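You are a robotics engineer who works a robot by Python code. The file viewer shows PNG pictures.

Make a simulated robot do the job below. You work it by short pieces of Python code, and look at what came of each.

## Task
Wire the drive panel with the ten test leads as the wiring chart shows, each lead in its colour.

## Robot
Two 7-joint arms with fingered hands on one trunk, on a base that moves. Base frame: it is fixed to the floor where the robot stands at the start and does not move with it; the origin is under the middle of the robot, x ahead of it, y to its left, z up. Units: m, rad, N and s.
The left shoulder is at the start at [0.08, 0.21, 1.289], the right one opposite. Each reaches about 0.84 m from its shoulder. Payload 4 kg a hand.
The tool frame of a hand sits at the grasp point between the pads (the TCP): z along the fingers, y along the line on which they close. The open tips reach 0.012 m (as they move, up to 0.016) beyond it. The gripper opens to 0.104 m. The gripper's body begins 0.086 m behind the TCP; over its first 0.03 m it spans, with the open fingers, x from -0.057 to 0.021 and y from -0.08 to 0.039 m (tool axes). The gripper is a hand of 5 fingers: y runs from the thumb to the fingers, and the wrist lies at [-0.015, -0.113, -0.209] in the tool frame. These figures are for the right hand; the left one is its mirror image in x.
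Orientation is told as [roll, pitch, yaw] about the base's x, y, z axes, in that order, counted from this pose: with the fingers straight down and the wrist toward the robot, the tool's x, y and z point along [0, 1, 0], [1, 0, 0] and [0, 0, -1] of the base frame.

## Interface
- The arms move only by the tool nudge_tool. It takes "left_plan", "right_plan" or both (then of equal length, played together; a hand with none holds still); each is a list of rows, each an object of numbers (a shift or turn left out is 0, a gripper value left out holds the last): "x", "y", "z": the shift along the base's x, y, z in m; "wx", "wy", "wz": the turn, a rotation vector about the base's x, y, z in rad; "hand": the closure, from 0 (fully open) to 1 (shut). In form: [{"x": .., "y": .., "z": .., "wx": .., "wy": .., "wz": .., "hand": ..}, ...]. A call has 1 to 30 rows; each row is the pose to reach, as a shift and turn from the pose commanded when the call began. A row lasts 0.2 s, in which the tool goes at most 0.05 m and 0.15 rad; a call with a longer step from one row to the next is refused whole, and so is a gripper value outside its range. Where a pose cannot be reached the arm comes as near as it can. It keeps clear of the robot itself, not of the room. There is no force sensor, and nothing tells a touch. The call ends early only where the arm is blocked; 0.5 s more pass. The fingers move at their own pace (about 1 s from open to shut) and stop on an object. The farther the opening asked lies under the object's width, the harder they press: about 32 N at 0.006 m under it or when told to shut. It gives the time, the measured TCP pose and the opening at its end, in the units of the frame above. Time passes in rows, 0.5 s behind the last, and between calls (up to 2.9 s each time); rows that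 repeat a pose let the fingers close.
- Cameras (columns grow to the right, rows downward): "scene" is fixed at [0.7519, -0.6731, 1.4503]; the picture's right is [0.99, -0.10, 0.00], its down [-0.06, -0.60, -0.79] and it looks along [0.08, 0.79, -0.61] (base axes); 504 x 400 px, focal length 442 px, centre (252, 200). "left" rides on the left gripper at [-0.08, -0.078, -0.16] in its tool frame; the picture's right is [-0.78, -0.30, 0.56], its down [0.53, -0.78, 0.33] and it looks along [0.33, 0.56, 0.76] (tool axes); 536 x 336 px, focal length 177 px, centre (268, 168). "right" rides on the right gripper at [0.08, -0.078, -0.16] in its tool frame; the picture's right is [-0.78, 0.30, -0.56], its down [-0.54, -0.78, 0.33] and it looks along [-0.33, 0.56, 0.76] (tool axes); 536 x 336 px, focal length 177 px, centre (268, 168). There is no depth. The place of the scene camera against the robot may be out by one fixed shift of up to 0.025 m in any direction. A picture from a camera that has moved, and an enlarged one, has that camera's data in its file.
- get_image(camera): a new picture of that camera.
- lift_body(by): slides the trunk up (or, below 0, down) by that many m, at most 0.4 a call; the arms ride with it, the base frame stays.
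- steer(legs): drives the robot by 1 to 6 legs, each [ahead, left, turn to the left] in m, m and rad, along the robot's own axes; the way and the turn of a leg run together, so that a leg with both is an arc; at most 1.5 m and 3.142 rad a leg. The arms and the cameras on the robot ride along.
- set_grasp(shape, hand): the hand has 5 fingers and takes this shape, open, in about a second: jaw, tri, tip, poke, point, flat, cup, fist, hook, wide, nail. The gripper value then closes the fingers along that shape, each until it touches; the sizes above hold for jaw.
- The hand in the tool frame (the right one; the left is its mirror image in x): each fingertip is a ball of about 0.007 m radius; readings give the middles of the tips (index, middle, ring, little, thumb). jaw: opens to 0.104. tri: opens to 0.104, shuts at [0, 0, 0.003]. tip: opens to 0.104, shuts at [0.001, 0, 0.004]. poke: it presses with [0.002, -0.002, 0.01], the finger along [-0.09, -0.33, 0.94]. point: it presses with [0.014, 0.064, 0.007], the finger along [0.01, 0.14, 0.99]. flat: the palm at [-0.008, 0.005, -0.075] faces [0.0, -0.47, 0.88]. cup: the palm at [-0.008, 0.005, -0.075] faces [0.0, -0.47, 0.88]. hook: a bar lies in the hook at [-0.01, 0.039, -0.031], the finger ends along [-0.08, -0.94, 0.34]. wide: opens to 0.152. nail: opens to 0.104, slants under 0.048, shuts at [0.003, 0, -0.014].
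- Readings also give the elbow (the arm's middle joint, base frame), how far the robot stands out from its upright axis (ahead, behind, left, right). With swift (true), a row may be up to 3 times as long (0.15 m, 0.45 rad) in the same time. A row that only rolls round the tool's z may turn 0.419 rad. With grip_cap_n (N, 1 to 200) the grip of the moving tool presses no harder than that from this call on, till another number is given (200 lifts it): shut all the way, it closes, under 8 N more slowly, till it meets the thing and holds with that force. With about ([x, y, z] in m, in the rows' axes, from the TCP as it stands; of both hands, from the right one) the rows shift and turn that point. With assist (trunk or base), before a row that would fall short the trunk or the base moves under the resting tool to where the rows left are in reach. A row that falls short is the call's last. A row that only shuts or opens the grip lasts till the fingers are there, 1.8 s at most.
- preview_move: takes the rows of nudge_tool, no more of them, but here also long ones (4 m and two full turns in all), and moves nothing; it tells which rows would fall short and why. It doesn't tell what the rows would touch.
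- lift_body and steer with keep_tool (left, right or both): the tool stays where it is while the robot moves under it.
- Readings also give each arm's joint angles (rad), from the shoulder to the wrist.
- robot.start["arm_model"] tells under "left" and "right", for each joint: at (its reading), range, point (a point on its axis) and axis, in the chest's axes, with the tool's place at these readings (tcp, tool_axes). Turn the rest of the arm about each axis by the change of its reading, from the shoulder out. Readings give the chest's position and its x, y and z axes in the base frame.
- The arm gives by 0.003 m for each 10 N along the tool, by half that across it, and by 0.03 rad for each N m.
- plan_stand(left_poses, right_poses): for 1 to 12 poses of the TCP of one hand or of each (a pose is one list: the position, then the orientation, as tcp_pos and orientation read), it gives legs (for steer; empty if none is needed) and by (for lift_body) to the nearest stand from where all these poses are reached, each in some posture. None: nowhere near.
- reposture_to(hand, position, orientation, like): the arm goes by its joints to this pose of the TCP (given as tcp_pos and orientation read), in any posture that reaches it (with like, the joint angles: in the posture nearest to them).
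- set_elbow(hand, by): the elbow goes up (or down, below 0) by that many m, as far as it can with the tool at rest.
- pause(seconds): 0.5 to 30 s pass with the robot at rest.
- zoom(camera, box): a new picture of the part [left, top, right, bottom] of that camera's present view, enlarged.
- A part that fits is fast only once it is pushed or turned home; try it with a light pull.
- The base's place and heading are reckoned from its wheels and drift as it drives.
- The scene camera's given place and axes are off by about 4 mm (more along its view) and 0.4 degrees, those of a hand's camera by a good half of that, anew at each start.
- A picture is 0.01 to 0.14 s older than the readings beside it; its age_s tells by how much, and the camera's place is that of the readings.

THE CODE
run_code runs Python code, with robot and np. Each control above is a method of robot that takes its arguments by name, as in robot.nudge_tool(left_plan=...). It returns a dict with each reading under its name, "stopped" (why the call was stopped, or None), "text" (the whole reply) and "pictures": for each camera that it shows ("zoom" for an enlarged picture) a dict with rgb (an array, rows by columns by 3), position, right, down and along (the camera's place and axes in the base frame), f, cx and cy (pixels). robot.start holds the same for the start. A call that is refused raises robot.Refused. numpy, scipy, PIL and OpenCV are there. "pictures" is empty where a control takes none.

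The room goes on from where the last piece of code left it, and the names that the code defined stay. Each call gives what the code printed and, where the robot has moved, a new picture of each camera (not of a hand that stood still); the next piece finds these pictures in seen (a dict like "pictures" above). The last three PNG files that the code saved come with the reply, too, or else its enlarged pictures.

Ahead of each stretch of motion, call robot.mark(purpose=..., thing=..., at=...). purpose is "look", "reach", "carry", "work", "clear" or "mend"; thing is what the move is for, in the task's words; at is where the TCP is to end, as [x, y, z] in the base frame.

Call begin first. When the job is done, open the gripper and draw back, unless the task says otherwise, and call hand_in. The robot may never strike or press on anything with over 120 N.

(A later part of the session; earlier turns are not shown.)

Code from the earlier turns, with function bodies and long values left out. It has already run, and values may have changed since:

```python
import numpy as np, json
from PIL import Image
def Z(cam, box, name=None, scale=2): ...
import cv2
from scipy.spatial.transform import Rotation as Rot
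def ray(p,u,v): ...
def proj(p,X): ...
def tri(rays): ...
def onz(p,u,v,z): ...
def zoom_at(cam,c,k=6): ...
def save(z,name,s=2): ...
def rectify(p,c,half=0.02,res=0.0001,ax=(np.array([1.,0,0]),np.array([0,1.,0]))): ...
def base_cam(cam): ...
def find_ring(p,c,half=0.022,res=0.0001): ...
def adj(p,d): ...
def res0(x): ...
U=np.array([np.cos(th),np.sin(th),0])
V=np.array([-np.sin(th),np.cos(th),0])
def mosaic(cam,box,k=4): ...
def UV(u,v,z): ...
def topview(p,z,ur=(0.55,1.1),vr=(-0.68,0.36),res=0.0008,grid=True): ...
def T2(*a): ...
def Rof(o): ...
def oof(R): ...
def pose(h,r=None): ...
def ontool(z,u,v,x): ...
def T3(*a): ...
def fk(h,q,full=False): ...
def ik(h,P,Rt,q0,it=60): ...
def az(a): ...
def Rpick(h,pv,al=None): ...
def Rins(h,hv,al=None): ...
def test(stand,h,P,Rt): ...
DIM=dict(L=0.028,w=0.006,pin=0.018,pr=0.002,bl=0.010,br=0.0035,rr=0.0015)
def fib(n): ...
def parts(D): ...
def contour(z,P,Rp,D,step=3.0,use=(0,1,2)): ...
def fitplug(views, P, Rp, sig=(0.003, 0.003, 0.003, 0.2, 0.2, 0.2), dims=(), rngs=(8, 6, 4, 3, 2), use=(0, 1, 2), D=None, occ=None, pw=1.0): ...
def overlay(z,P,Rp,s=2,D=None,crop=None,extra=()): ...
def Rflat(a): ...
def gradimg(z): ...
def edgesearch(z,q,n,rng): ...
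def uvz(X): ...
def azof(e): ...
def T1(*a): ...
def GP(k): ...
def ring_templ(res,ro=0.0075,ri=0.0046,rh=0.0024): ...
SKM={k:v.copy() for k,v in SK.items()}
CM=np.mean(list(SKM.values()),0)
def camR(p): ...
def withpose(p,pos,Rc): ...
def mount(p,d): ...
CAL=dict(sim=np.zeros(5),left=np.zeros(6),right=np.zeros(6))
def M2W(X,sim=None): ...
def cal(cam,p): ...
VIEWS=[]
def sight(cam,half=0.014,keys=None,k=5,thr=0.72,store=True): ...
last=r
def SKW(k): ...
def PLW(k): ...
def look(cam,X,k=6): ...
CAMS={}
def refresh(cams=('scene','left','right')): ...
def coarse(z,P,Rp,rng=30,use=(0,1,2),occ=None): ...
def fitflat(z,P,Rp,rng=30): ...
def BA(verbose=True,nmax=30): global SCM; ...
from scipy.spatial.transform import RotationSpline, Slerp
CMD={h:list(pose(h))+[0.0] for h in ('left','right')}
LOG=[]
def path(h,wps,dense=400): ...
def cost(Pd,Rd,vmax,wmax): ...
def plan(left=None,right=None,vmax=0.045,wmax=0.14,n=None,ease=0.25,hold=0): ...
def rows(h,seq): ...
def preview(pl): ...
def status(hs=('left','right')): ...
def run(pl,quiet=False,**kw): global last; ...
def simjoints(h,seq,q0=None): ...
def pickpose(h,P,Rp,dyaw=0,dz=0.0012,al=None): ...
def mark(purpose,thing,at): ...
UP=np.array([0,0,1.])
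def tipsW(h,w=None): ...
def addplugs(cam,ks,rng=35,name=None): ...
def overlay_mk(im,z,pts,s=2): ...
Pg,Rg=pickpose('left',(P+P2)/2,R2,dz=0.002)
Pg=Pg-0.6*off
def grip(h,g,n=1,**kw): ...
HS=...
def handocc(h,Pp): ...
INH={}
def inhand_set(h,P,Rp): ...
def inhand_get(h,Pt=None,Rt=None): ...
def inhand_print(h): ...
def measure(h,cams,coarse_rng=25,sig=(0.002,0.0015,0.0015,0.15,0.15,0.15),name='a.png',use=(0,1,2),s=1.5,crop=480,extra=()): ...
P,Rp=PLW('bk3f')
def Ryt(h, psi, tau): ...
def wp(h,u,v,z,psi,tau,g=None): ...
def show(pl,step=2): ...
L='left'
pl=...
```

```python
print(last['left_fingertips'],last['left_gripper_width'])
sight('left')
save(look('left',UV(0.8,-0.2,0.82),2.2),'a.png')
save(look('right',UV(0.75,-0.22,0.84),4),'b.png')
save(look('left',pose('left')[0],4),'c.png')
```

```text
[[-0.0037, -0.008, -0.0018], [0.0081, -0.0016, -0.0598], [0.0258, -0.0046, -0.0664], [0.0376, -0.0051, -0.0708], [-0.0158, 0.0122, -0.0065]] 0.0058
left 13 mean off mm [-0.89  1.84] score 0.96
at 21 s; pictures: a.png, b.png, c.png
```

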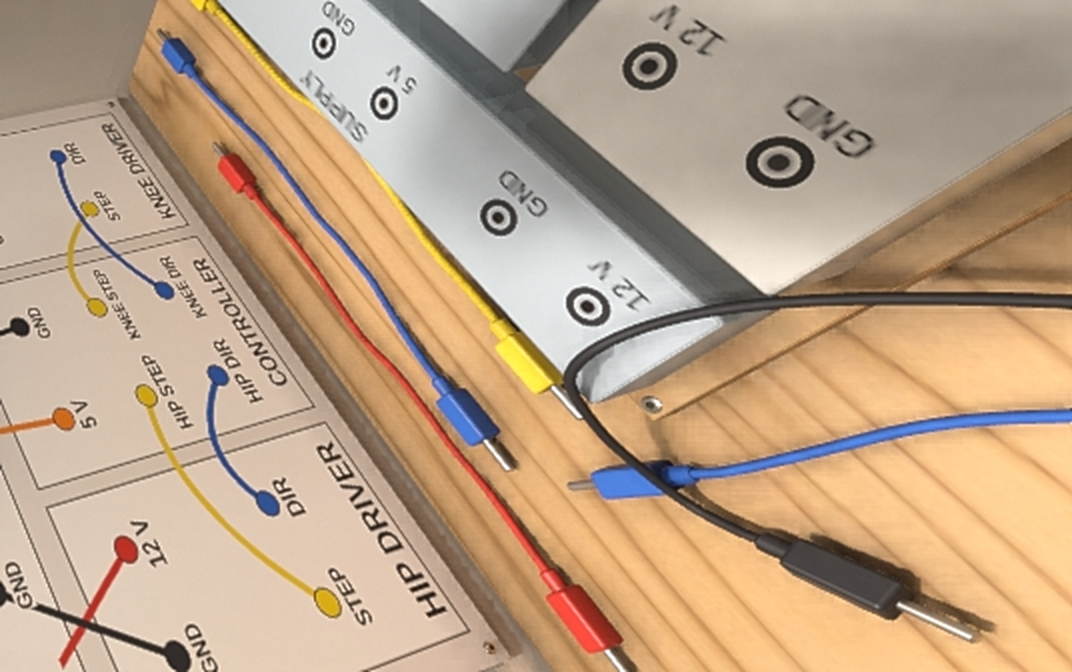

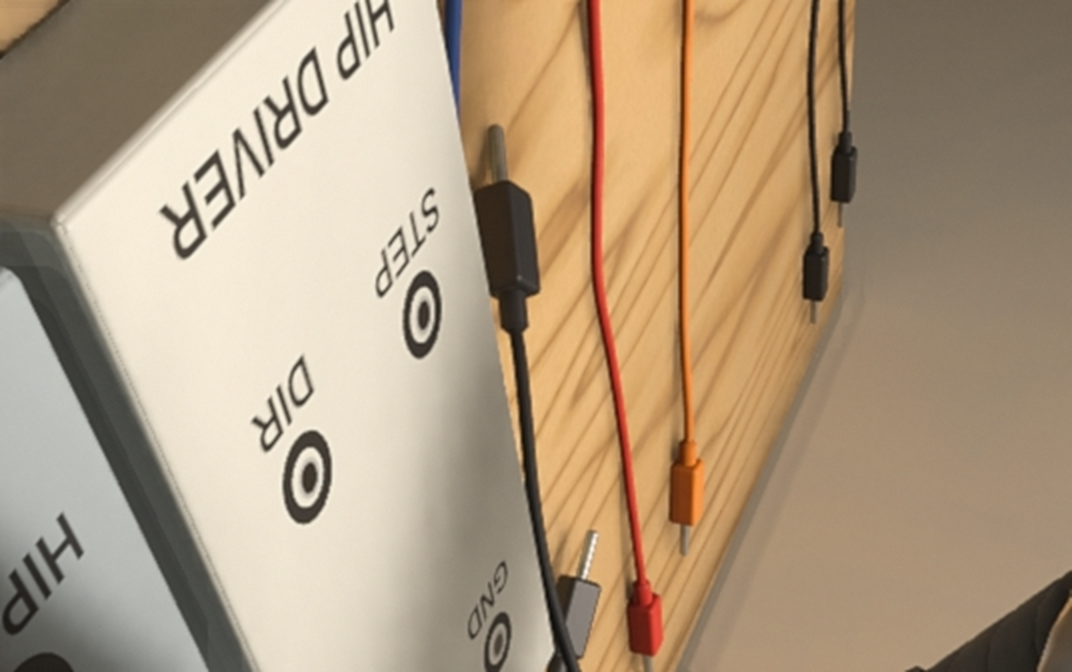

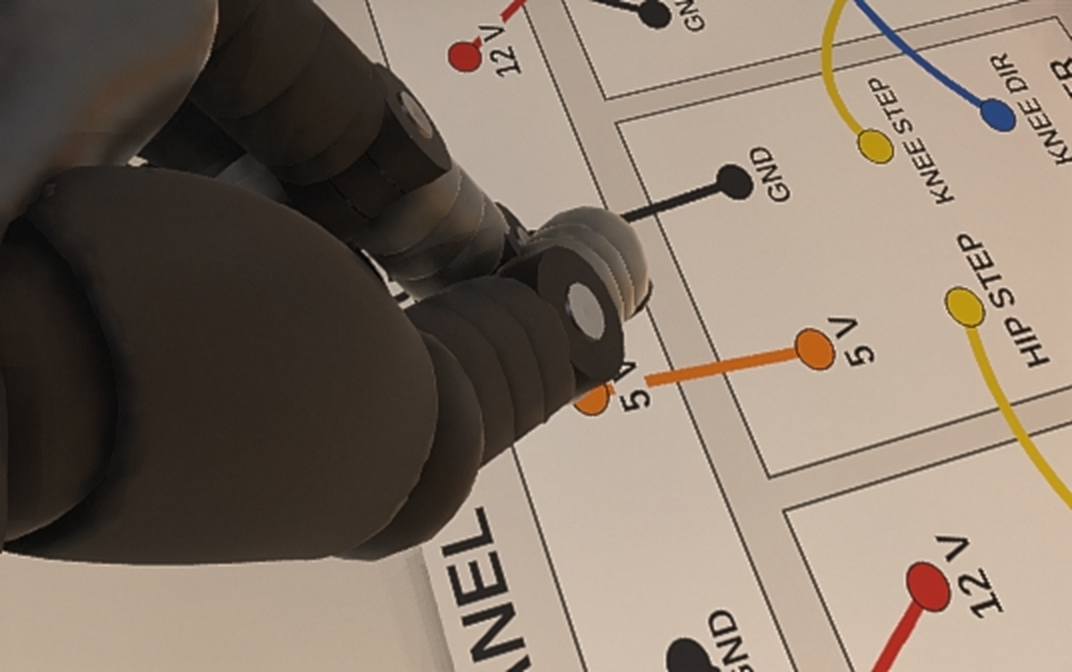

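```python
BA(False); refresh()
def handmodel(w=0.031):
    # right hand, tool frame; w = opening
    a=w/2+0.0078
    f=(a-0.0235)
    caps=[((0.0005,-a,0.003),(0.001,-0.0345-f*0.62,-0.018),0.0085,0.0095),((0.001,-0.0345-f*0.62,-0.018),(0.003,-0.040-f*0.25,-0.050),0.0105,0.0105),((0.003,-0.040-f*0.25,-0.050),(0.003,-0.036,-0.085),0.013,0.019),
    ((0.0005,a,0.004),(0.002,0.035+f*0.7,-0.011),0.007,0.0085),((0.002,0.035+f*0.7,-0.011),(0.004,0.038+f*0.35,-0.037),0.0085,0.009),((0.004,0.038+f*0.35,-0.037),(0.010,0.022,-0.078),0.009,0.011),
    ((-0.011,0.033,-0.030),(-0.008,0.025,-0.076),0.0095,0.01),((-0.011,0.033,-0.030),(-0.010,0.006,-0.030),0.0095,0.008),((-0.010,0.006,-0.030),(-0.009,-0.004,-0.047),0.008,0.007),
    ((-0.029,0.026,-0.035),(-0.027,0.024,-0.078),0.009,0.01),((-0.029,0.026,-0.035),(-0.027,0.001,-0.038),0.009,0.008),((-0.027,0.001,-0.038),(-0.025,-0.007,-0.055),0.008,0.007),
    ((-0.045,0.019,-0.045),(-0.046,0.021,-0.083),0.0085,0.01),((-0.045,0.019,-0.045),(-0.041,0.0,-0.046),0.0085,0.0075),((-0.041,0.0,-0.046),(-0.036,-0.008,-0.061),0.0075,0.0065),
    ((-0.046,0.016,-0.086),(-0.04,-0.04,-0.122),0.012,0.017),((0.010,0.018,-0.084),(0.003,-0.04,-0.122),0.013,0.02),((-0.018,0.018,-0.088),(-0.018,-0.04,-0.125),0.015,0.02),
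    ((-0.015,-0.060,-0.140),(-0.015,-0.085,-0.172),0.034,0.036),((-0.015,-0.113,-0.209),(-0.015,-0.113,-0.209),0.05,0.05),((0.084,-0.085,-0.168),(0.084,-0.085,-0.168),0.021,0.021)]
    C=[];Rd=[];I=[]
    for i,(p0,p1,r0,r1) in enumerate(caps):
        n=max(int(np.linalg.norm(np.subtract(p1,p0))/0.007)+1,1)
        for t in (np.linspace(0,1,n) if n>1 else [0]): C.append(np.array(p0)*(1-t)+np.array(p1)*t); Rd.append(r0*(1-t)+r1*t); I.append(i)
    return np.array(C),np.array(Rd),np.array(I)
PN=['thumb tip','thumb prox','thenar','index tip','index mid','index prox','mid prox','mid mid','mid tip','ring prox','ring mid','ring tip','little prox','little mid','little tip','palm little','palm index','palm mid','flange','wrist','camera']
def handW(h,P,Rm,w):
    C,Rd,I=handmodel(w); return P+(C*[1 if h=='right' else -1,1,1])@Rm.T,Rd,I
def drawhand(z,h,w,s=2):
    im=overlay(z,None,None,s=s); C,Rd,I=handW(h,*pose(h),w); m=np.zeros(im.shape[:2],np.uint8)
    for c,r in zip(C,Rd):
        dep=(c-z['position'])@z['along']
        if dep<0.05: continue
        o=c-z['position']; d=o/np.linalg.norm(o); e1=np.cross(d,[0,0,1]); e1/=np.linalg.norm(e1); e2=np.cross(d,e1); t=np.linspace(0,6.283,24)
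        cv2.fillPoly(m,[(proj(z,c+r*(np.cos(t)[:,None]*e1+np.sin(t)[:,None]*e2))*s).astype(np.int32)],255)
    cs,_=cv2.findContours(m,cv2.RETR_LIST,cv2.CHAIN_APPROX_NONE); cv2.drawContours(im,cs,-1,(0,255,0),1); return im
Pr=pose('right')[0]
Image.fromarray(drawhand(look('scene',Pr+UV(-0.06,-0.03,0.04),3),'right',0.0315)).save('a.png')
Image.fromarray(drawhand(look('left',Pr+UV(-0.03,0,0.04),3),'right',0.0315)).save('b.png')
Image.fromarray(drawhand(look('right',Pr+UV(-0.02,0,0.02),2.5),'right',0.0315)).save('c.png')
```

```text
at 21 s; pictures: a.png, b.png, c.png
```

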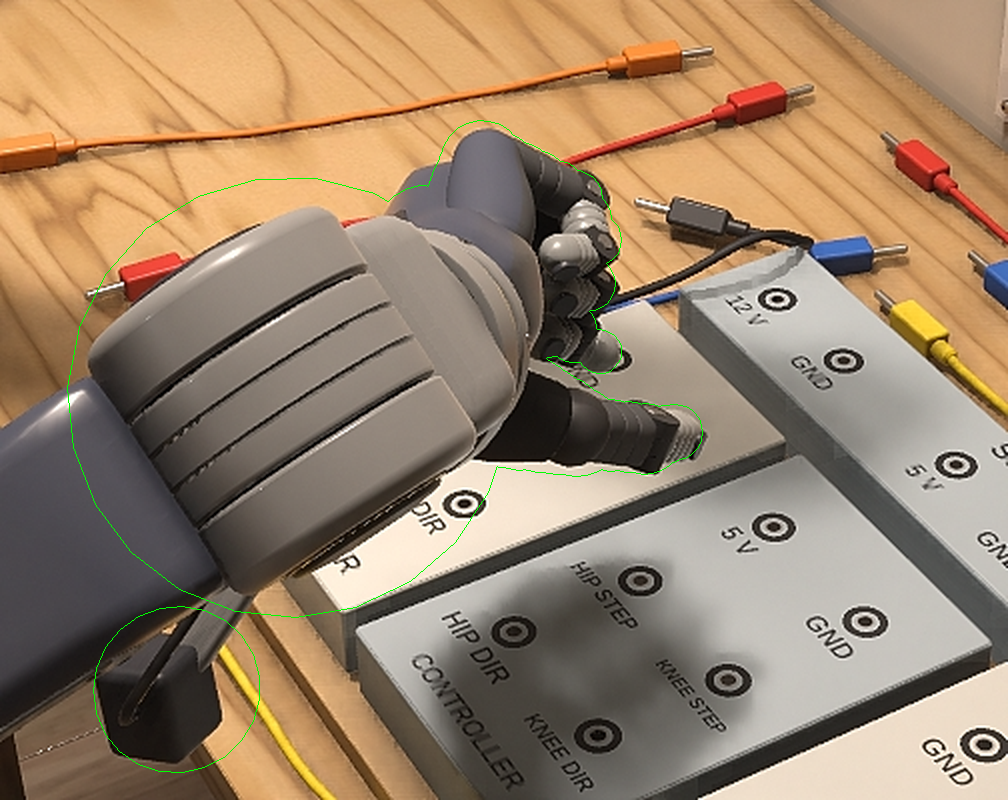

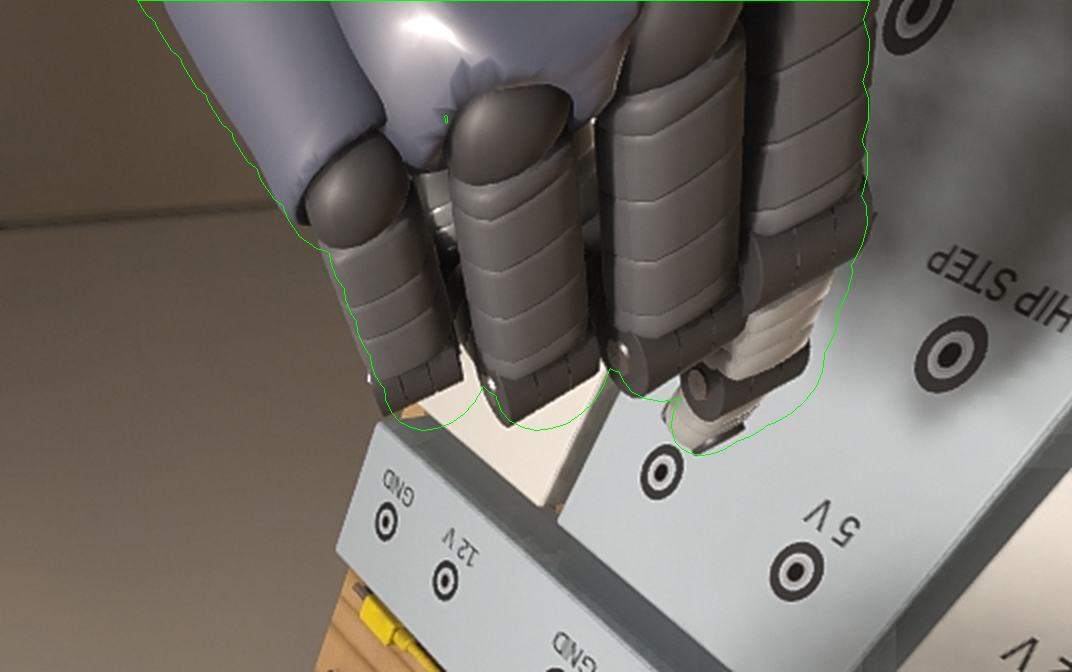

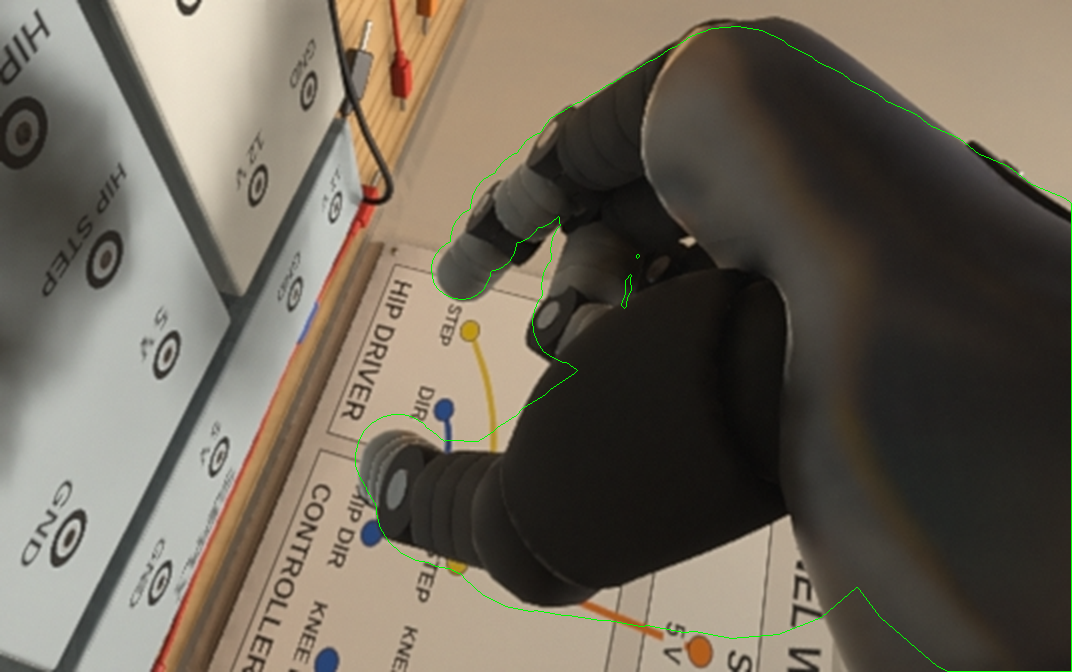

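```python
def handmodel_fix():
    pass
zA=look('scene',Pr+UV(-0.06,-0.03,0.04),3)
ZP=lambda: SKW('C5')[2]
ZA=lambda: PLW('r1f')[0][2]
tip=onz(zA,637/2,202/2,ZA()); bt=onz(zA,745/2,229/2,ZA()); e=(tip-bt)/np.linalg.norm(tip-bt)
P=tip-e*0.0163; Rp=Rflat(azof(e)); z1=look('scene',P); z2=look('left',P)
P,Rp,_,_=fitflat(z2,P,Rp,30)
PA,RA,_,e_=fitplug([z1,z2],P,Rp,sig=(0.003,0.003,0.002,0.1,0.1,0.1),rngs=(8,6,4,3,2))
print('A',uvz(PA),azof(RA[:,0]),RA[2].round(2),e_)
zB=look('right',UV(0.75,-0.22,0.84),4)
tip=onz(zB,496/2,128/2,ZP()+0.006); bt=onz(zB,515/2,328/2,ZP()+0.006); e=(tip-bt)/np.linalg.norm(tip-bt); print(uvz(tip),uvz(bt),np.linalg.norm(tip-bt))
P=tip-e*0.0163; Rp=Rflat(azof(e)); z3=look('right',P)
PB,RB,_,e_=fitplug([z3],P,Rp,sig=(0.004,0.004,0.002,0.2,0.1,0.1),rngs=(10,8,6,4,3,2))
print('B',uvz(PB),azof(RB[:,0]),RB[2].round(2),e_)
Image.fromarray(np.hstack([overlay(z1,PA,RA,crop=400),overlay(z2,PA,RA,crop=400,s=1.5),overlay(z3,PB,RB,crop=400)])).save('a.png')
def W2M(X):
    sim=CAL['sim']; return CM+((np.asarray(X)-CM-sim[:3])/(1+sim[4]))@Rot.from_euler('z',sim[3]).as_matrix()
def sdbox(Q,lo,hi):
    c=(np.array(lo)+hi)/2; b=(np.array(hi)-lo)/2; d=np.abs(Q-c)-b
    return np.linalg.norm(np.maximum(d,0),axis=1)+np.minimum(d.max(1),0)
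SEATED={}
def clear(h,P,Rm,w,skip=(),top=4):
    C,Rd,I=handW(h,P,Rm,w); M=W2M(C); Q=np.stack([M@U,M@V,M[:,2]],1); zt=0.8465-0.042
    ob={'table':sdbox(Q,(0.6,-0.61,0.7),(1.05,0.23,zt)),'blocks':sdbox(Q,(0.656,-0.5635,0.7),(0.8995,-0.2415,0.8465)),'plate':sdbox(Q,(0.644,-0.575,0.7),(0.9115,-0.230,zt+0.012)),'wall':1.0505-Q[:,0]}
    for k in SEATED:
        if k in skip: continue
        c=np.array([SKM[k]@U,SKM[k]@V]); r_=np.linalg.norm(Q[:,:2]-c,axis=1)
        f=lambda rr,zz: np.hypot(np.maximum(r_-rr,0),np.maximum(Q[:,2]-zz,0))
        ob[k]=np.minimum(f(0.0075,0.8465+0.0255),f(0.0035,0.8465+0.035))
    o=[]
    for n,d in ob.items():
        d=d-Rd
        for part in np.unique(I): o.append((round(float(d[I==part].min())*1000,1),n,PN[part]))
    o=[a for a in sorted(o) if not (a[1]=='table' and a[2] in ('thumb tip','index tip'))]
    return o[:top]
for dy in (0,15,25):
    print(dy,clear('right',*pickpose('right',PA,RA,dyaw=dy,dz=0.0025),0.028,top=6))
print(clear('right',*pickpose('right',PB,RB,dz=0.0025),0.028,top=6))
```

```text
A [ 0.8964 -0.1559  0.8065] 130.2523039114135 [ 0.11 -0.35  0.93] 0.35074865254651544
[ 0.6922 -0.2402  0.8485] [ 0.7293 -0.2453  0.8485] 0.03743035999126836
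B [ 0.7082 -0.2427  0.8478] 171.7279120148699 [-0.02  0.42  0.91] 0.18555494191521704
0 [(9.1, 'table', 'little mid'), (9.1, 'table', 'little prox'), (10.2, 'table', 'index mid'), (10.2, 'table', 'ring mid'), (10.2, 'table', 'ring prox'), (10.9, 'blocks', 'thenar')]
15 [(9.1, 'table', 'little mid'), (9.1, 'table', 'little prox'), (10.2, 'table', 'index mid'), (10.2, 'table', 'ring mid'), (10.2, 'table', 'ring prox'), (13.1, 'table', 'thumb prox')]
25 [(9.1, 'table', 'little mid'), (9.1, 'table', 'little prox'), (10.2, 'table', 'index mid'), (10.2, 'table', 'ring mid'), (10.2, 'table', 'ring prox'), (13.1, 'table', 'thumb prox')]
[(-0.8, 'blocks', 'thumb tip'), (10.9, 'blocks', 'little mid'), (10.9, 'blocks', 'little prox'), (12.3, 'blocks', 'index tip'), (13.8, 'blocks', 'ring mid'), (14.1, 'blocks', 'thumb prox')]
at 21 s; pictures: a.png
```

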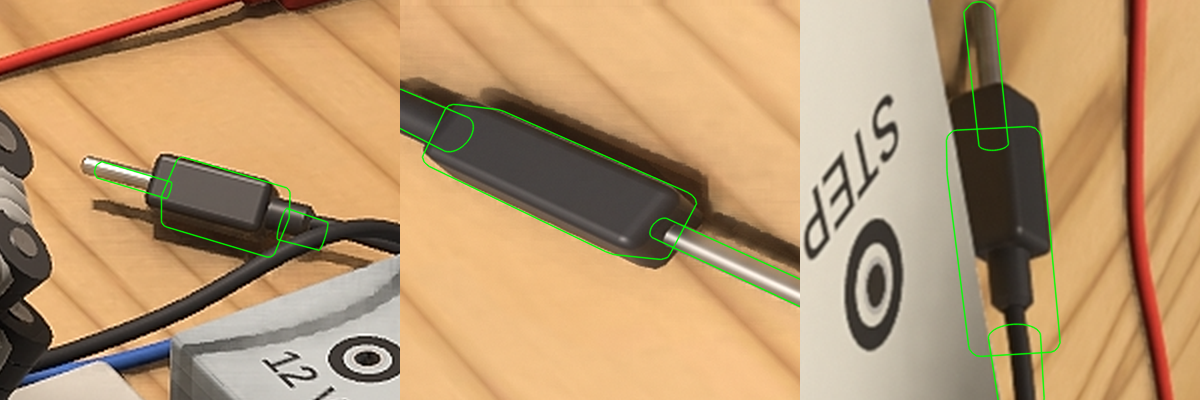

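```python
tip=onz(zB,496/2,128/2,ZA()); bt=onz(zB,515/2,328/2,ZA()); e=(tip-bt)/np.linalg.norm(tip-bt); print(uvz(tip),uvz(bt),np.linalg.norm(tip-bt))
P=tip-e*0.0163; Rp=Rflat(azof(e)); z3=look('right',P)
PB,RB,_,e_=fitplug([z3],P,Rp,sig=(0.004,0.004,0.002,0.2,0.1,0.1),rngs=(10,8,6,4,3,2))
print('B',uvz(PB),azof(RB[:,0]),RB[2].round(2),e_)
z4=look('right',PA)
save(z1,'b.png'); save(np.vstack([z2['rgb'],z4['rgb']]),'c.png',1.7)
Image.fromarray(overlay(z3,PB,RB,crop=500)).save('a.png')
```

```text
[ 0.7406 -0.1578  0.8061] [ 0.7915 -0.1649  0.8061] 0.05145555473345191
B [ 0.7565 -0.1599  0.8055] 173.23054277164883 [-0.01  0.19  0.98] 0.3704379240233758
at 21 s; pictures: b.png, c.png, a.png
```

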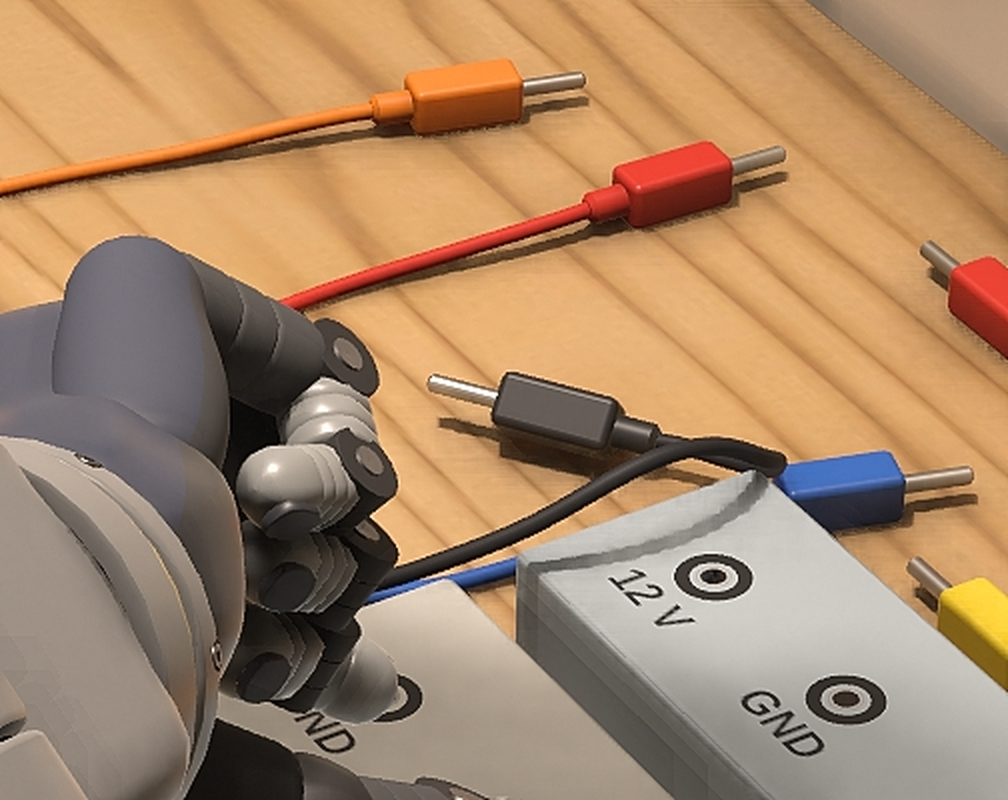

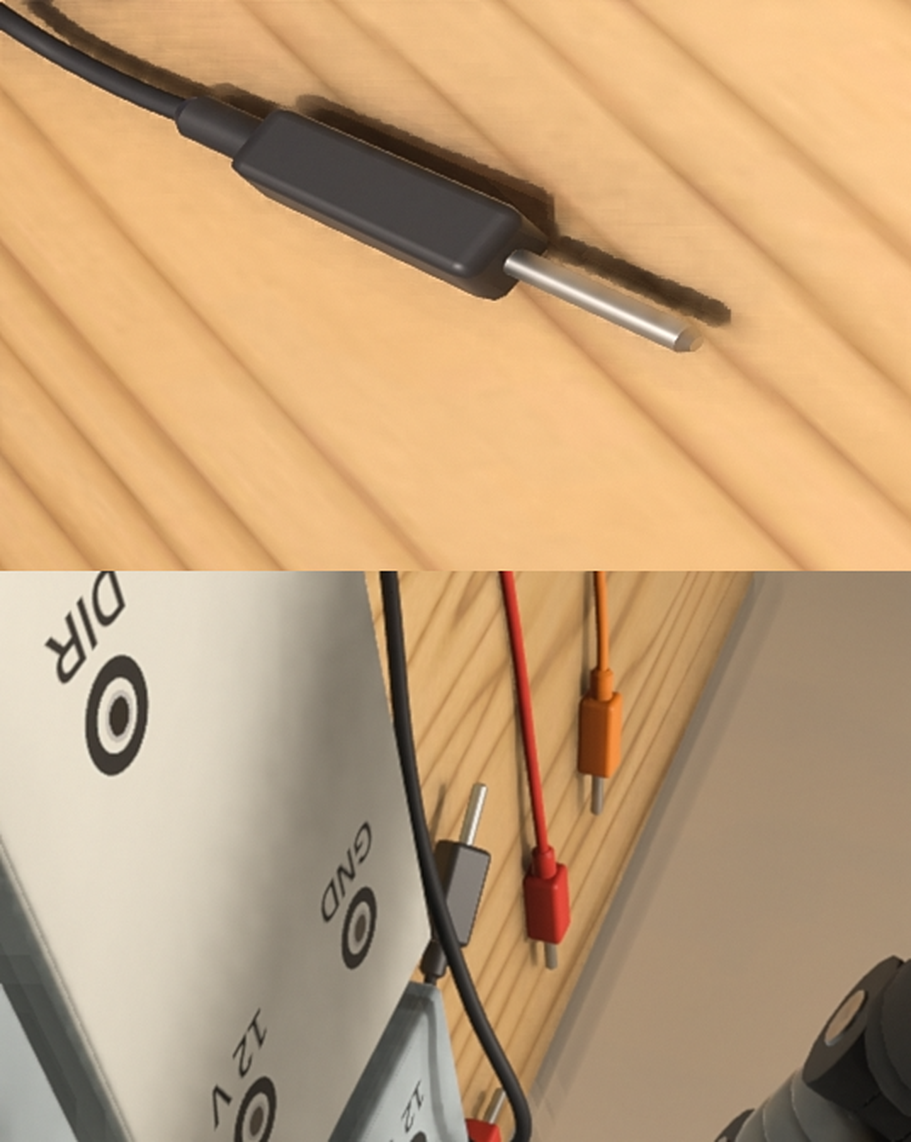

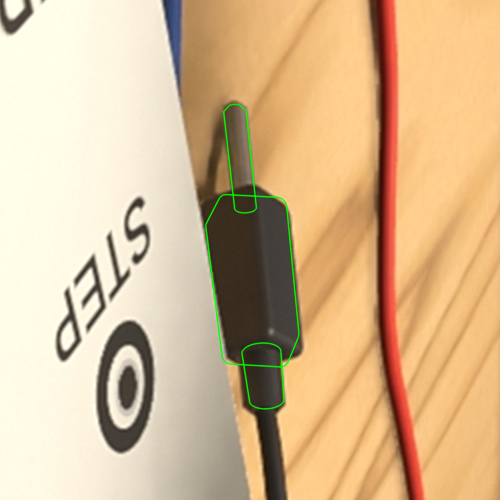

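```python
def edgescore(z,P,Rp,occ=None,use=(0,1,2)):
    c,_=contour(z,P,Rp,DIM,use=use); H,W=z['rgb'].shape[:2]
    c=[a for a in c if 2<a[4][0]<W-2 and 2<a[4][1]<H-2 and not (occ and occ(z,a[4]))]
    q=np.array([a[4] for a in c]); n=np.array([a[5] for a in c]); d,g=edgesearch(z,q,n,2.5)
    return float(np.mean(np.clip(g/40,0,1)*np.exp(-0.5*(d/1.2)**2)))
def axisR(e,roll=0):
    e=e/np.linalg.norm(e); ref=UP if abs(e[2])<0.7 else U
    y=np.cross(ref,e); y/=np.linalg.norm(y)
    return np.stack([e,y,np.cross(e,y)],1)@Rot.from_euler('x',np.radians(roll)).as_matrix()
def fitroll(zs,P,e,rolls=(-36,-18,0,18,36),sig=(0.002,0.002,0.002,0.2,0.1,0.1),occ=None,verbose=True):
    out=[]
    for ro in rolls:
        P2,R2,_,er=fitplug(zs,P,axisR(e,ro),sig=sig,rngs=(7,5,3,2),occ=occ)
        sc=np.mean([edgescore(z,P2,R2,occ) for z in zs]); Rz=axisR(R2[:,0]); y=Rz.T@R2[:,1]
        out.append((sc,(np.degrees(np.arctan2(y[2],y[1]))+45)%90-45,P2,R2))
    out.sort(key=lambda a:-a[0])
    if verbose: print('  rolls',[(round(float(a[1])),round(a[0],2)) for a in out])
    return out[0][2],axisR(out[0][3][:,0],out[0][1])
tip,e1=tri([ray(z1,430/2,382/2),ray(z2,697/1.7,343/1.7),ray(z4,480/1.7,785/1.7-336)]); bt,e2=tri([ray(z1,657/2,437/2),ray(z2,182/1.7,113/1.7),ray(z4,431/1.7,978/1.7-336)])
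print(uvz(tip),uvz(bt),np.round(e1,4),np.round(e2,4),np.linalg.norm(tip-bt)); e=(tip-bt)/np.linalg.norm(tip-bt)
PA,RA=fitroll([z1,z2],tip-e*0.0163,e); print('A',uvz(PA),azof(RA[:,0]),RA[2].round(2))
PB,RB=fitroll([z3],PB+(z3['position']-PB)*0.012,RB[:,0],sig=(0.003,0.003,0.001,0.2,0.1,0.1)); print('B',uvz(PB),azof(RB[:,0]),RB[2].round(2))
Image.fromarray(np.hstack([overlay(z1,PA,RA,crop=440),overlay(z2,PA,RA,crop=440,s=1.3),overlay(z3,PB,RB,crop=440)])).save('a.png')
```

```text
[ 0.8835 -0.1424  0.8097] [ 0.915  -0.1825  0.8082] [0.0002 0.0002 0.0004] [0.0004 0.0005 0.0006] 0.05107222797132281
  rolls [(44, np.float64(0.75)), (44, np.float64(0.75)), (45, np.float64(0.74)), (-24, np.float64(0.64)), (-23, np.float64(0.64))]
A [ 0.8946 -0.1551  0.8079] 127.8151123653192 [0.04 0.7  0.71]
  rolls [(39, np.float64(0.75)), (41, np.float64(0.74)), (44, np.float64(0.72)), (13, np.float64(0.71)), (15, np.float64(0.71))]
B [ 0.7542 -0.1632  0.8072] 175.06722387792095 [0.01 0.63 0.77]
at 21 s; pictures: a.png
```

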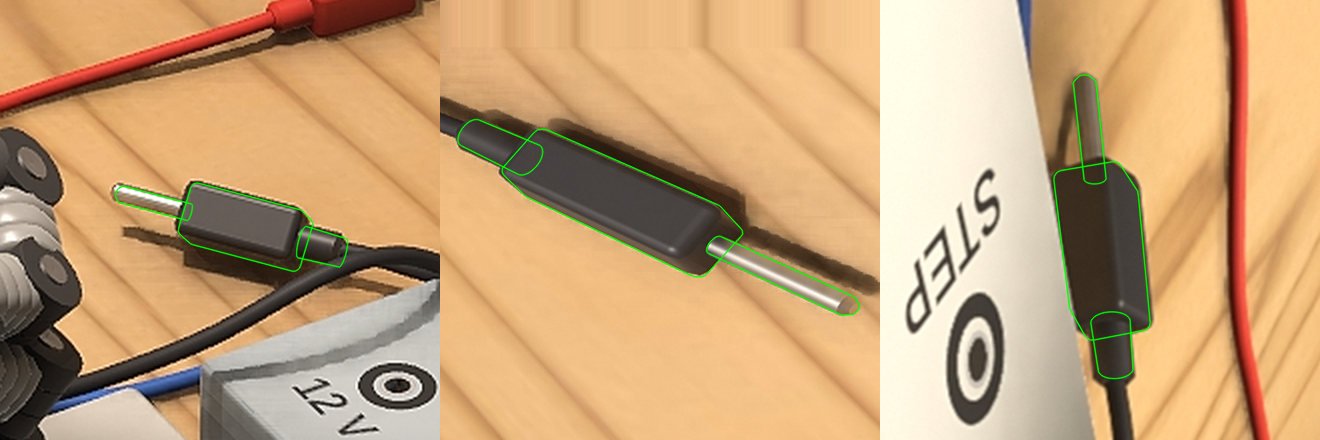

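```python
def Rroll(Rm,pv,deg): return Rot.from_rotvec(pv*np.radians(deg)).as_matrix()@Rm
def handgap(pl):
    N=len(next(iter(pl.values()))); m=[]
    for i in range(N):
        st={h:(pl[h][i] if h in pl else CMD[h]) for h in CMD}
        a=handW('left',st['left'][0],st['left'][1],0.03); b=handW('right',st['right'][0],st['right'][1],0.03)
        m.append((np.linalg.norm(a[0][:,None]-b[0][None],axis=2)-a[1][:,None]-b[1][None]).min())
    return round(float(min(m)),3)
def pathclear(pl,skip=()):
    for h in pl:
        o=[(clear(h,P,Rm,max(0.104*(1-g),0.012),skip=skip,top=1)[0],i) for i,(P,Rm,g) in enumerate(pl[h])]
        print(h,'tightest',min(o))
Pg,Rg=pickpose('right',PA,RA,dz=0.0012)
print(clear('right',Pg,Rg,0.032))
pl=plan(right=[(UV(0.84,-0.26,0.92),Slerp([0,1],Rot.from_matrix([CMD['right'][1],Rg]))(0.55).as_matrix(),0.68),(Pg+UP*0.04,Rg,0.68)],left=[wp(L,0.74,-0.12,1.02,-90,53,0.68),wp(L,0.71,-0.07,0.93,-90,53,0.68)])
show(pl,0); print(handgap(pl)); pathclear(pl); preview(pl)
mark('mend','black test lead',Pg)
run(pl,grip_cap_n=10)
refresh(); print(last['left_fingertips'],last['right_fingertips'])
sight('left');sight('right')
z1=look('right',PA,5); z2=look('left',PA); z3=look('scene',PA)
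Image.fromarray(overlay(z1,PA,RA)).save('a.png');Image.fromarray(overlay(z2,PA,RA)).save('b.png');Image.fromarray(overlay(z3,PA,RA)).save('c.png')
```

```text
[(10.3, 'table', 'little mid'), (10.3, 'table', 'little prox'), (11.4, 'table', 'index mid'), (11.4, 'table', 'ring mid')]
left min margin 0.31 max err 0.0 max dq 0.17
right min margin 0.37 max err 0.0 max dq 0.24
0.077
left tightest ((125.3, 'table', 'index mid'), 15)
right tightest ((34.8, 'blocks', 'thumb prox'), 13)
16 rows; every row is in reach
left fingertips at the last pose, as now bent (base frame): [[0.677, 0.227, 0.927], [0.645, 0.216, 0.965], [0.647, 0.221, 0.984], [0.649, 0.222, 0.996], [0.67, 0.219, 0.921]]
right fingertips at the last pose, as now bent (base frame): [[0.905, 0.236, 0.848], [0.925, 0.193, 0.883], [0.94, 0.182, 0.88], [0.95, 0.175, 0.878], [0.883, 0.193, 0.848]]
left uvz [ 0.7083 -0.0701  0.931 ] err mm [-1.7 -0.1  1. ] mrad [-1.  2. -1.] w 0.0305 q [ 0.74 -0.13 -0.25  2.18  0.96 -1.56 -2.16] elb [ 0.32 -0.08  0.92]
right uvz [ 0.9072 -0.1711  0.8522] err mm [ 1.2 -1.3  2. ] mrad [ 2.  2. -1.] w 0.0316 q [-0.15  1.   -0.27  0.46  1.09 -1.09 -0.44] elb [ 0.61 -0.44  1.03]
t 24.7 chest z 1.2085 stopped None
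[[-0.0004, 0.0233, 0.0041], [0.0087, -0.0024, -0.0466], [0.0248, -0.0084, -0.0561], [0.0355, -0.0083, -0.062], [-0.0001, -0.0253, 0.0025]] [[-0.0001, 0.0242, 0.004], [-0.0088, -0.0039, -0.0467], [-0.0252, -0.0068, -0.0553], [-0.0358, -0.0081, -0.062], [0.0003, -0.0241, 0.0031]]
left 13 mean off mm [2.55 0.23] score 0.9
right 1 mean off mm [ 1.7 -2.5] score 0.96
at 25 s; pictures: scene, right, left, a.png, b.png, c.png
```

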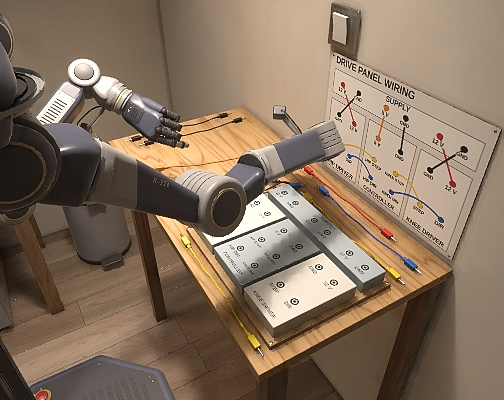

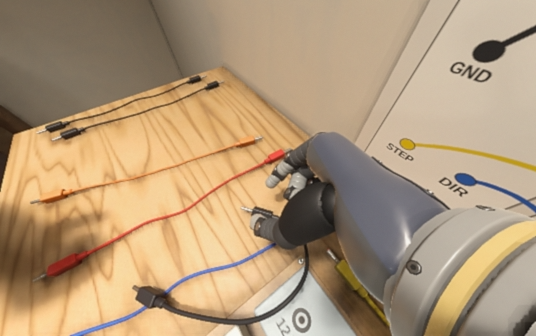

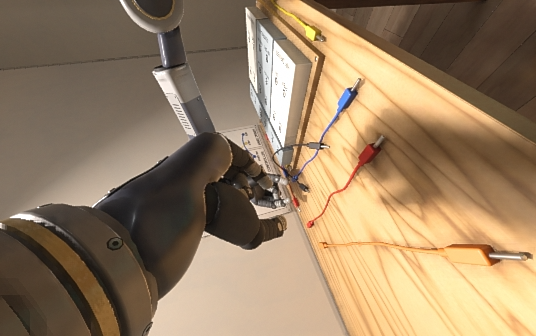

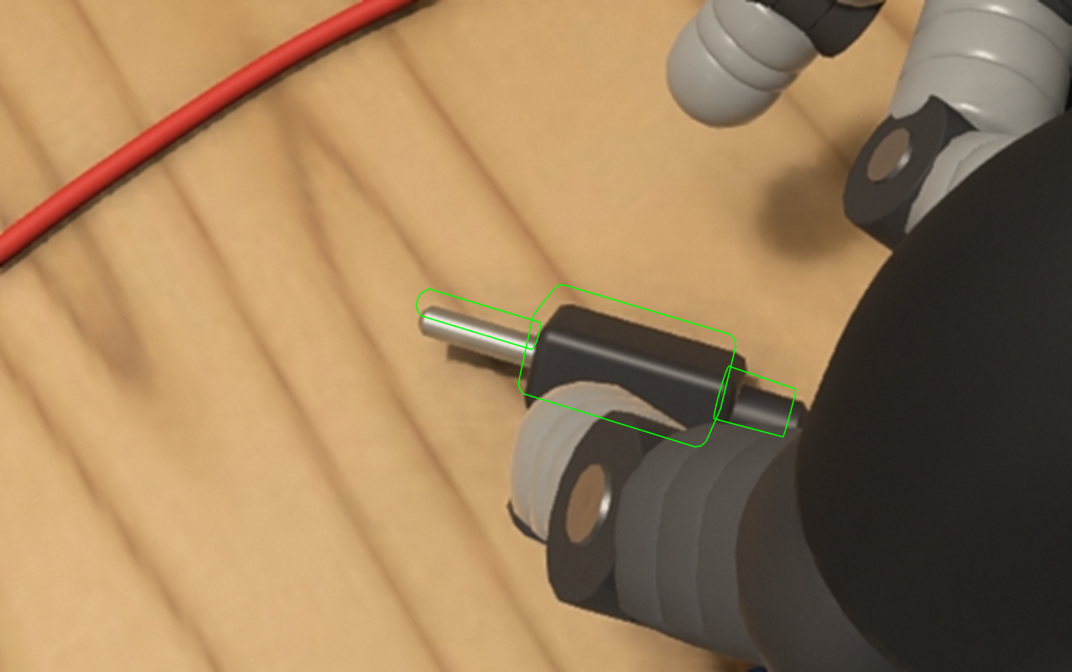

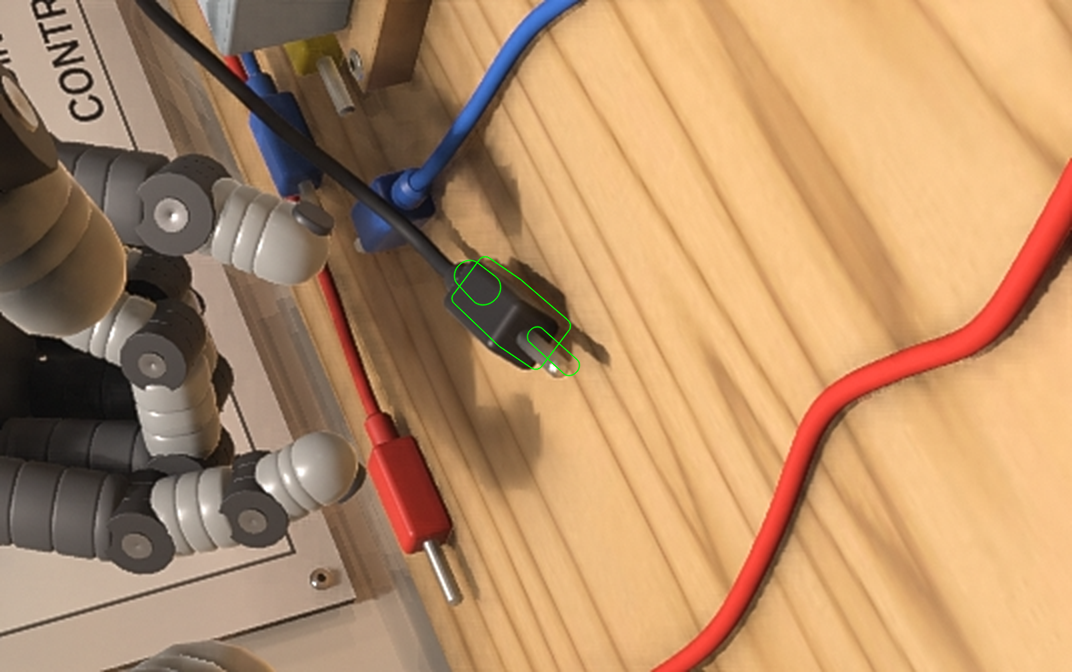

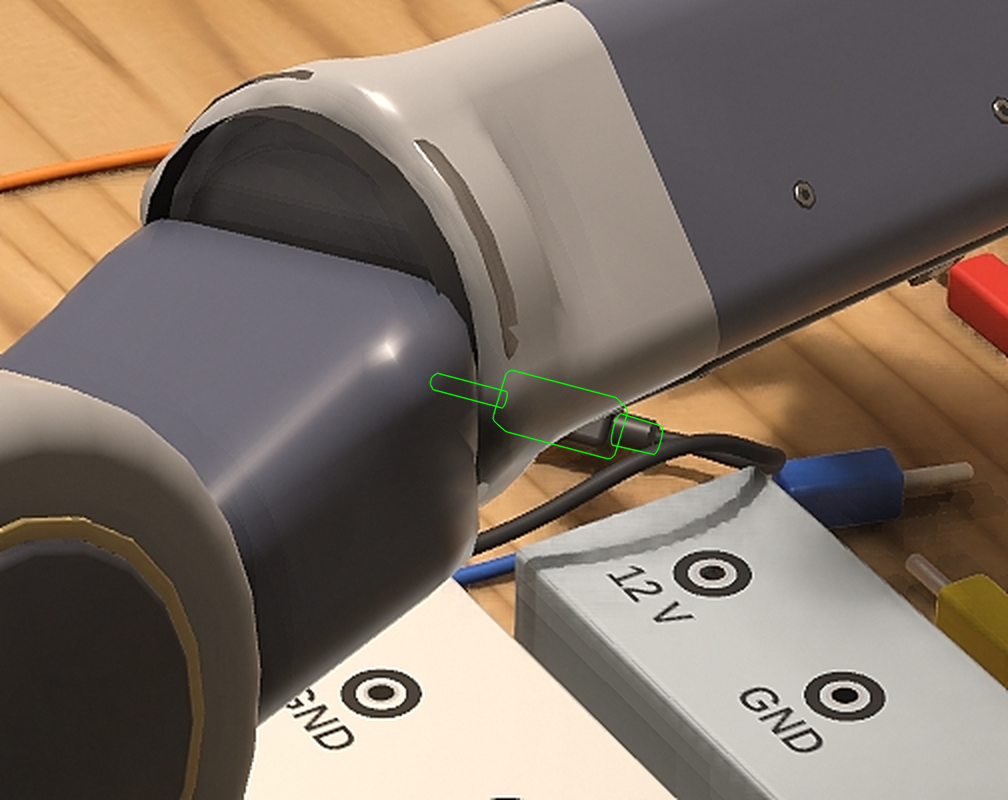

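```python
vr=addplugs('right',['r1f','r1n','orf','orn','bk2f','bk1f'])
vl=addplugs('left',['r1n','orn','b1n','y1l'])
BA()
# camera pose in the tool frame, as told
for h in ('left','right'):
    P,Rm=pose(h); print(h,(Rm.T@(CAMS[h]['position']-P)).round(4),(Rm.T@camR(CAMS[h])).round(4).tolist())
for v in VIEWS:
    best=None
    for cm,r in LOG:
        P,Rm=pose(v['cam'],r); s=1 if v['cam']=='right' else -1
        d=np.linalg.norm(P+Rm@np.array([0.0805*s,-0.079,-0.158])-v['p']['position'])
        if best is None or d<best[0]: best=(d,cm[v['cam']],P,Rm)
    if best[0]<0.002: print(v['cam'],len(v['ob']),len(v.get('pl',{})),'d',np.round(1000*v['d'],1),' cmd-read',np.round(1000*(best[1][0]-best[2]),1),np.round(1000*Rot.from_matrix(best[1][1]@best[3].T).as_rotvec(),1))
```

```text
right r1f [ 1.4 -1.6  0. ] 0.2 0.45 9.0
right r1n [ 0.  -1.6  0. ] -1.3 0.45 8.0
right orf [ 1.4 -1.1  0. ] 0.0 0.39 8.3
right orn [ 0.2 -1.3  0. ] -0.3 0.35 9.1
right bk2f [0.1 0.5 0. ] 1.4 0.35 7.2
right bk1f [2.2 1.1 0. ] 0.6 0.31 7.4
left r1n [1.7 1.  0. ] -0.4 0.41 6.3
left orn [1.4 1.5 0. ] -0.8 0.36 5.6
left b1n [ 5.5 -0.6  0. ] -0.4 0.42 7.2
left y1l [ 1.6 -0.6  0. ] -0.1 0.44 8.2
sim [-0.45 -1.17 -4.42  5.24  7.08] +- [0.38 0.37 0.44 0.83 1.07]
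left [-0.18  1.43  2.03  3.05  1.28 -4.58] +- [0.48 0.39 0.53 0.94 0.75 0.79]
right [-0.93  0.3   2.8  -2.94 -2.53 -0.25] +- [0.46 0.42 0.58 0.94 0.82 0.81]
sc [ 0.26 -0.3  -0.46  0.62  0.16  0.22 -1.07] +- [0.28 0.16 0.3  0.31 0.33 0.2  0.11]
px [0.03 0.07 0.11 0.06 0.17 0.03 0.53 0.24]
view noise rms [0.42 0.54 0.44 0.46 0.63 0.97]
panel z 0.8421 plug axis z 0.8058
left [-0.0806 -0.079  -0.1584] [[-0.7763, 0.5339, 0.3351], [-0.2952, -0.7776, 0.5551], [0.5569, 0.3321, 0.7613]]
right [ 0.0799 -0.0806 -0.1589] [[-0.7762, -0.5347, -0.3341], [0.2942, -0.7759, 0.5581], [-0.5576, 0.3349, 0.7595]]
left 13 4 d [-0.2 -1.  -0.3  0.3  0.1 -0.2]  cmd-read [ 1.5  0.8 -1. ] [ 0.8 -1.8  1.3]
right 0 6 d [-0.5  0.9 -0.5 -0.2 -0.  -0.4]  cmd-read [-1.7  0.7 -2. ] [-2.4 -2.4  1.1]
at 25 s; pictures: right.png, left.png
```

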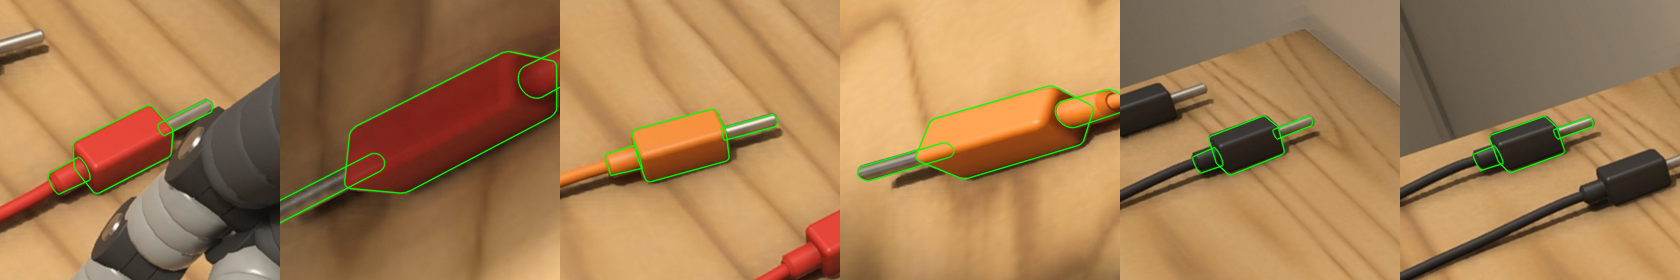

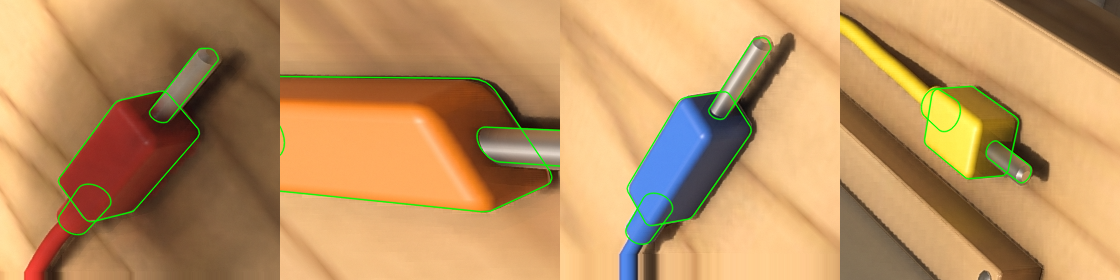

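```python
vl['pl'].pop('b1n'); vr['pl'].pop('bk2f')
r=robot.get_image(camera='right'); print(r.keys(), r['text'])
for h in ('left','right'): print(h,last[h+'_tcp_pos'],last[h+'_orientation'])
p=r['pictures']['right']; print(p['position'],CAMS['right']['position'],seen['right']['position'])
BA()
```

```text
dict_keys(['stopped', 'text', 'taken', 'pictures']) taken
left [0.6753, 0.2248, 0.931] [0.923, 0.0, -1.152]
right [0.8981, 0.2137, 0.8522] [0.649, -0.001, 1.079]
[0.8885 0.1272 1.027 ] [0.8885 0.1272 1.027 ] [0.8885 0.1272 1.027 ]
sim [-0.44 -1.16 -4.49  5.14  7.13] +- [0.38 0.37 0.44 0.84 1.08]
left [-0.17  1.51  2.11  3.24  1.34 -4.58] +- [0.49 0.39 0.54 0.95 0.75 0.8 ]
right [-0.96  0.28  2.87 -3.04 -2.61 -0.33] +- [0.46 0.42 0.58 0.96 0.83 0.81]
sc [ 0.21 -0.29 -0.42  0.57  0.1   0.21 -1.08] +- [0.28 0.16 0.3  0.31 0.32 0.2  0.11]
px [0.03 0.07 0.11 0.06 0.17 0.03 0.07 0.19]
view noise rms [0.42 0.55 0.46 0.47 0.62 0.96]
panel z 0.842 plug axis z 0.8057
at 25 s; pictures: none, as the robot has not moved
```

```python
ms=[]
for h in ('left','right'):
    P,Rm=pose(h,robot.start); M=np.diag([1 if h=='right' else -1,1,1.]); p=robot.start['pictures'][h]
    Rc=M@Rm.T@camR(p)@M; ms.append((M@Rm.T@(p['position']-P),Rc)); print(ms[-1][0].round(4),Rc.round(4).tolist())
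MP=np.mean([m[0] for m in ms],0); MR=Rot.from_matrix([m[1] for m in ms]).mean().as_matrix()
rpose=pose
def pose(h,r=None):
    if r is not None: return rpose(h,r)
    M=np.diag([1 if h=='right' else -1,1,1.]); p=CAMS[h]; Rm=camR(p)@(M@MR@M).T
    return np.array(p['position'])-Rm@(M@MP),Rm
def status(hs=('left','right')):
    for h in hs:
        P,Rm=pose(h); print(h,'uvz',uvz(P),'err mm',np.round(1000*(uvz(P)-uvz(CMD[h][0])),1),'(read',np.round(1000*(uvz(rpose(h)[0])-uvz(CMD[h][0])),1),') mrad',np.round(1000*Rot.from_matrix(Rm@CMD[h][1].T).as_rotvec(),0),'w',last[h+'_gripper_width'],'q',np.round(last[h+'_joint angles'],2),'elb',uvz(np.array(last[h+'_elbow'])).round(2))
    print('t',last['t'],'chest z',last['chest position'][2],'stopped',last['stopped'])
def run(pl,quiet=False,**kw):
    global last
    N=len(next(iter(pl.values())))
    for a in range(0,N,30):
        r=robot.nudge_tool(**{h+'_plan':rows(h,s[a:a+30]) for h,s in pl.items()},**kw); last=r
        for h,s in pl.items(): CMD[h]=list(s[a:a+30][-1])
        LOG.append(({h:list(CMD[h]) for h in CMD},{k:v for k,v in r.items() if k!='pictures'}))
        bad=r['stopped'] or any(np.linalg.norm(rpose(h)[0]-CMD[h][0])>0.012 for h in pl)
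        if bad: print('!!',r['text']); break
    if not quiet or bad: refresh(); status(list(pl))
    return not bad
status()
z1=look('right',PA,6); z2=look('left',PA)
d,_=coarse(z1,PA,RA,30); uv=proj(z1,PA)+d; P=onz(z1,uv[0],uv[1],PA[2]-0.001)
PA,RA,_,e=fitplug([z1],P,RA,sig=(0.002,0.002,0.002,0.2,0.03,0.03),occ=None); print(uvz(PA),azof(RA[:,0]),RA[2].round(2),e)
Image.fromarray(np.hstack([overlay(z1,PA,RA,crop=500),overlay(z2,PA,RA,crop=500)])).save('a.png')
```

```text
[ 0.0807 -0.0781 -0.1586] [[-0.7762, -0.5343, -0.3348], [0.2968, -0.7781, 0.5536], [-0.5563, 0.3303, 0.7625]]
[ 0.0805 -0.0791 -0.1579] [[-0.7774, -0.5342, -0.3321], [0.296, -0.7766, 0.5561], [-0.555, 0.334, 0.7619]]
left uvz [ 0.7082 -0.0698  0.9314] err mm [-1.8  0.2  1.4] (read [-1.7 -0.1  1. ] ) mrad [-1.  0. -1.] w 0.0305 q [ 0.74 -0.13 -0.25  2.18  0.96 -1.56 -2.16] elb [ 0.32 -0.08  0.92]
right uvz [ 0.9069 -0.173   0.8525] err mm [ 0.9 -3.2  2.3] (read [ 1.2 -1.3  2. ] ) mrad [ 5. -0. -3.] w 0.0316 q [-0.15  1.   -0.27  0.46  1.09 -1.09 -0.44] elb [ 0.61 -0.44  1.03]
t 24.7 chest z 1.2085 stopped None
[ 0.8934 -0.1571  0.8069] 129.26312717215185 [0.04 0.64 0.77] 0.2954414315961535
at 25 s; pictures: a.png
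```

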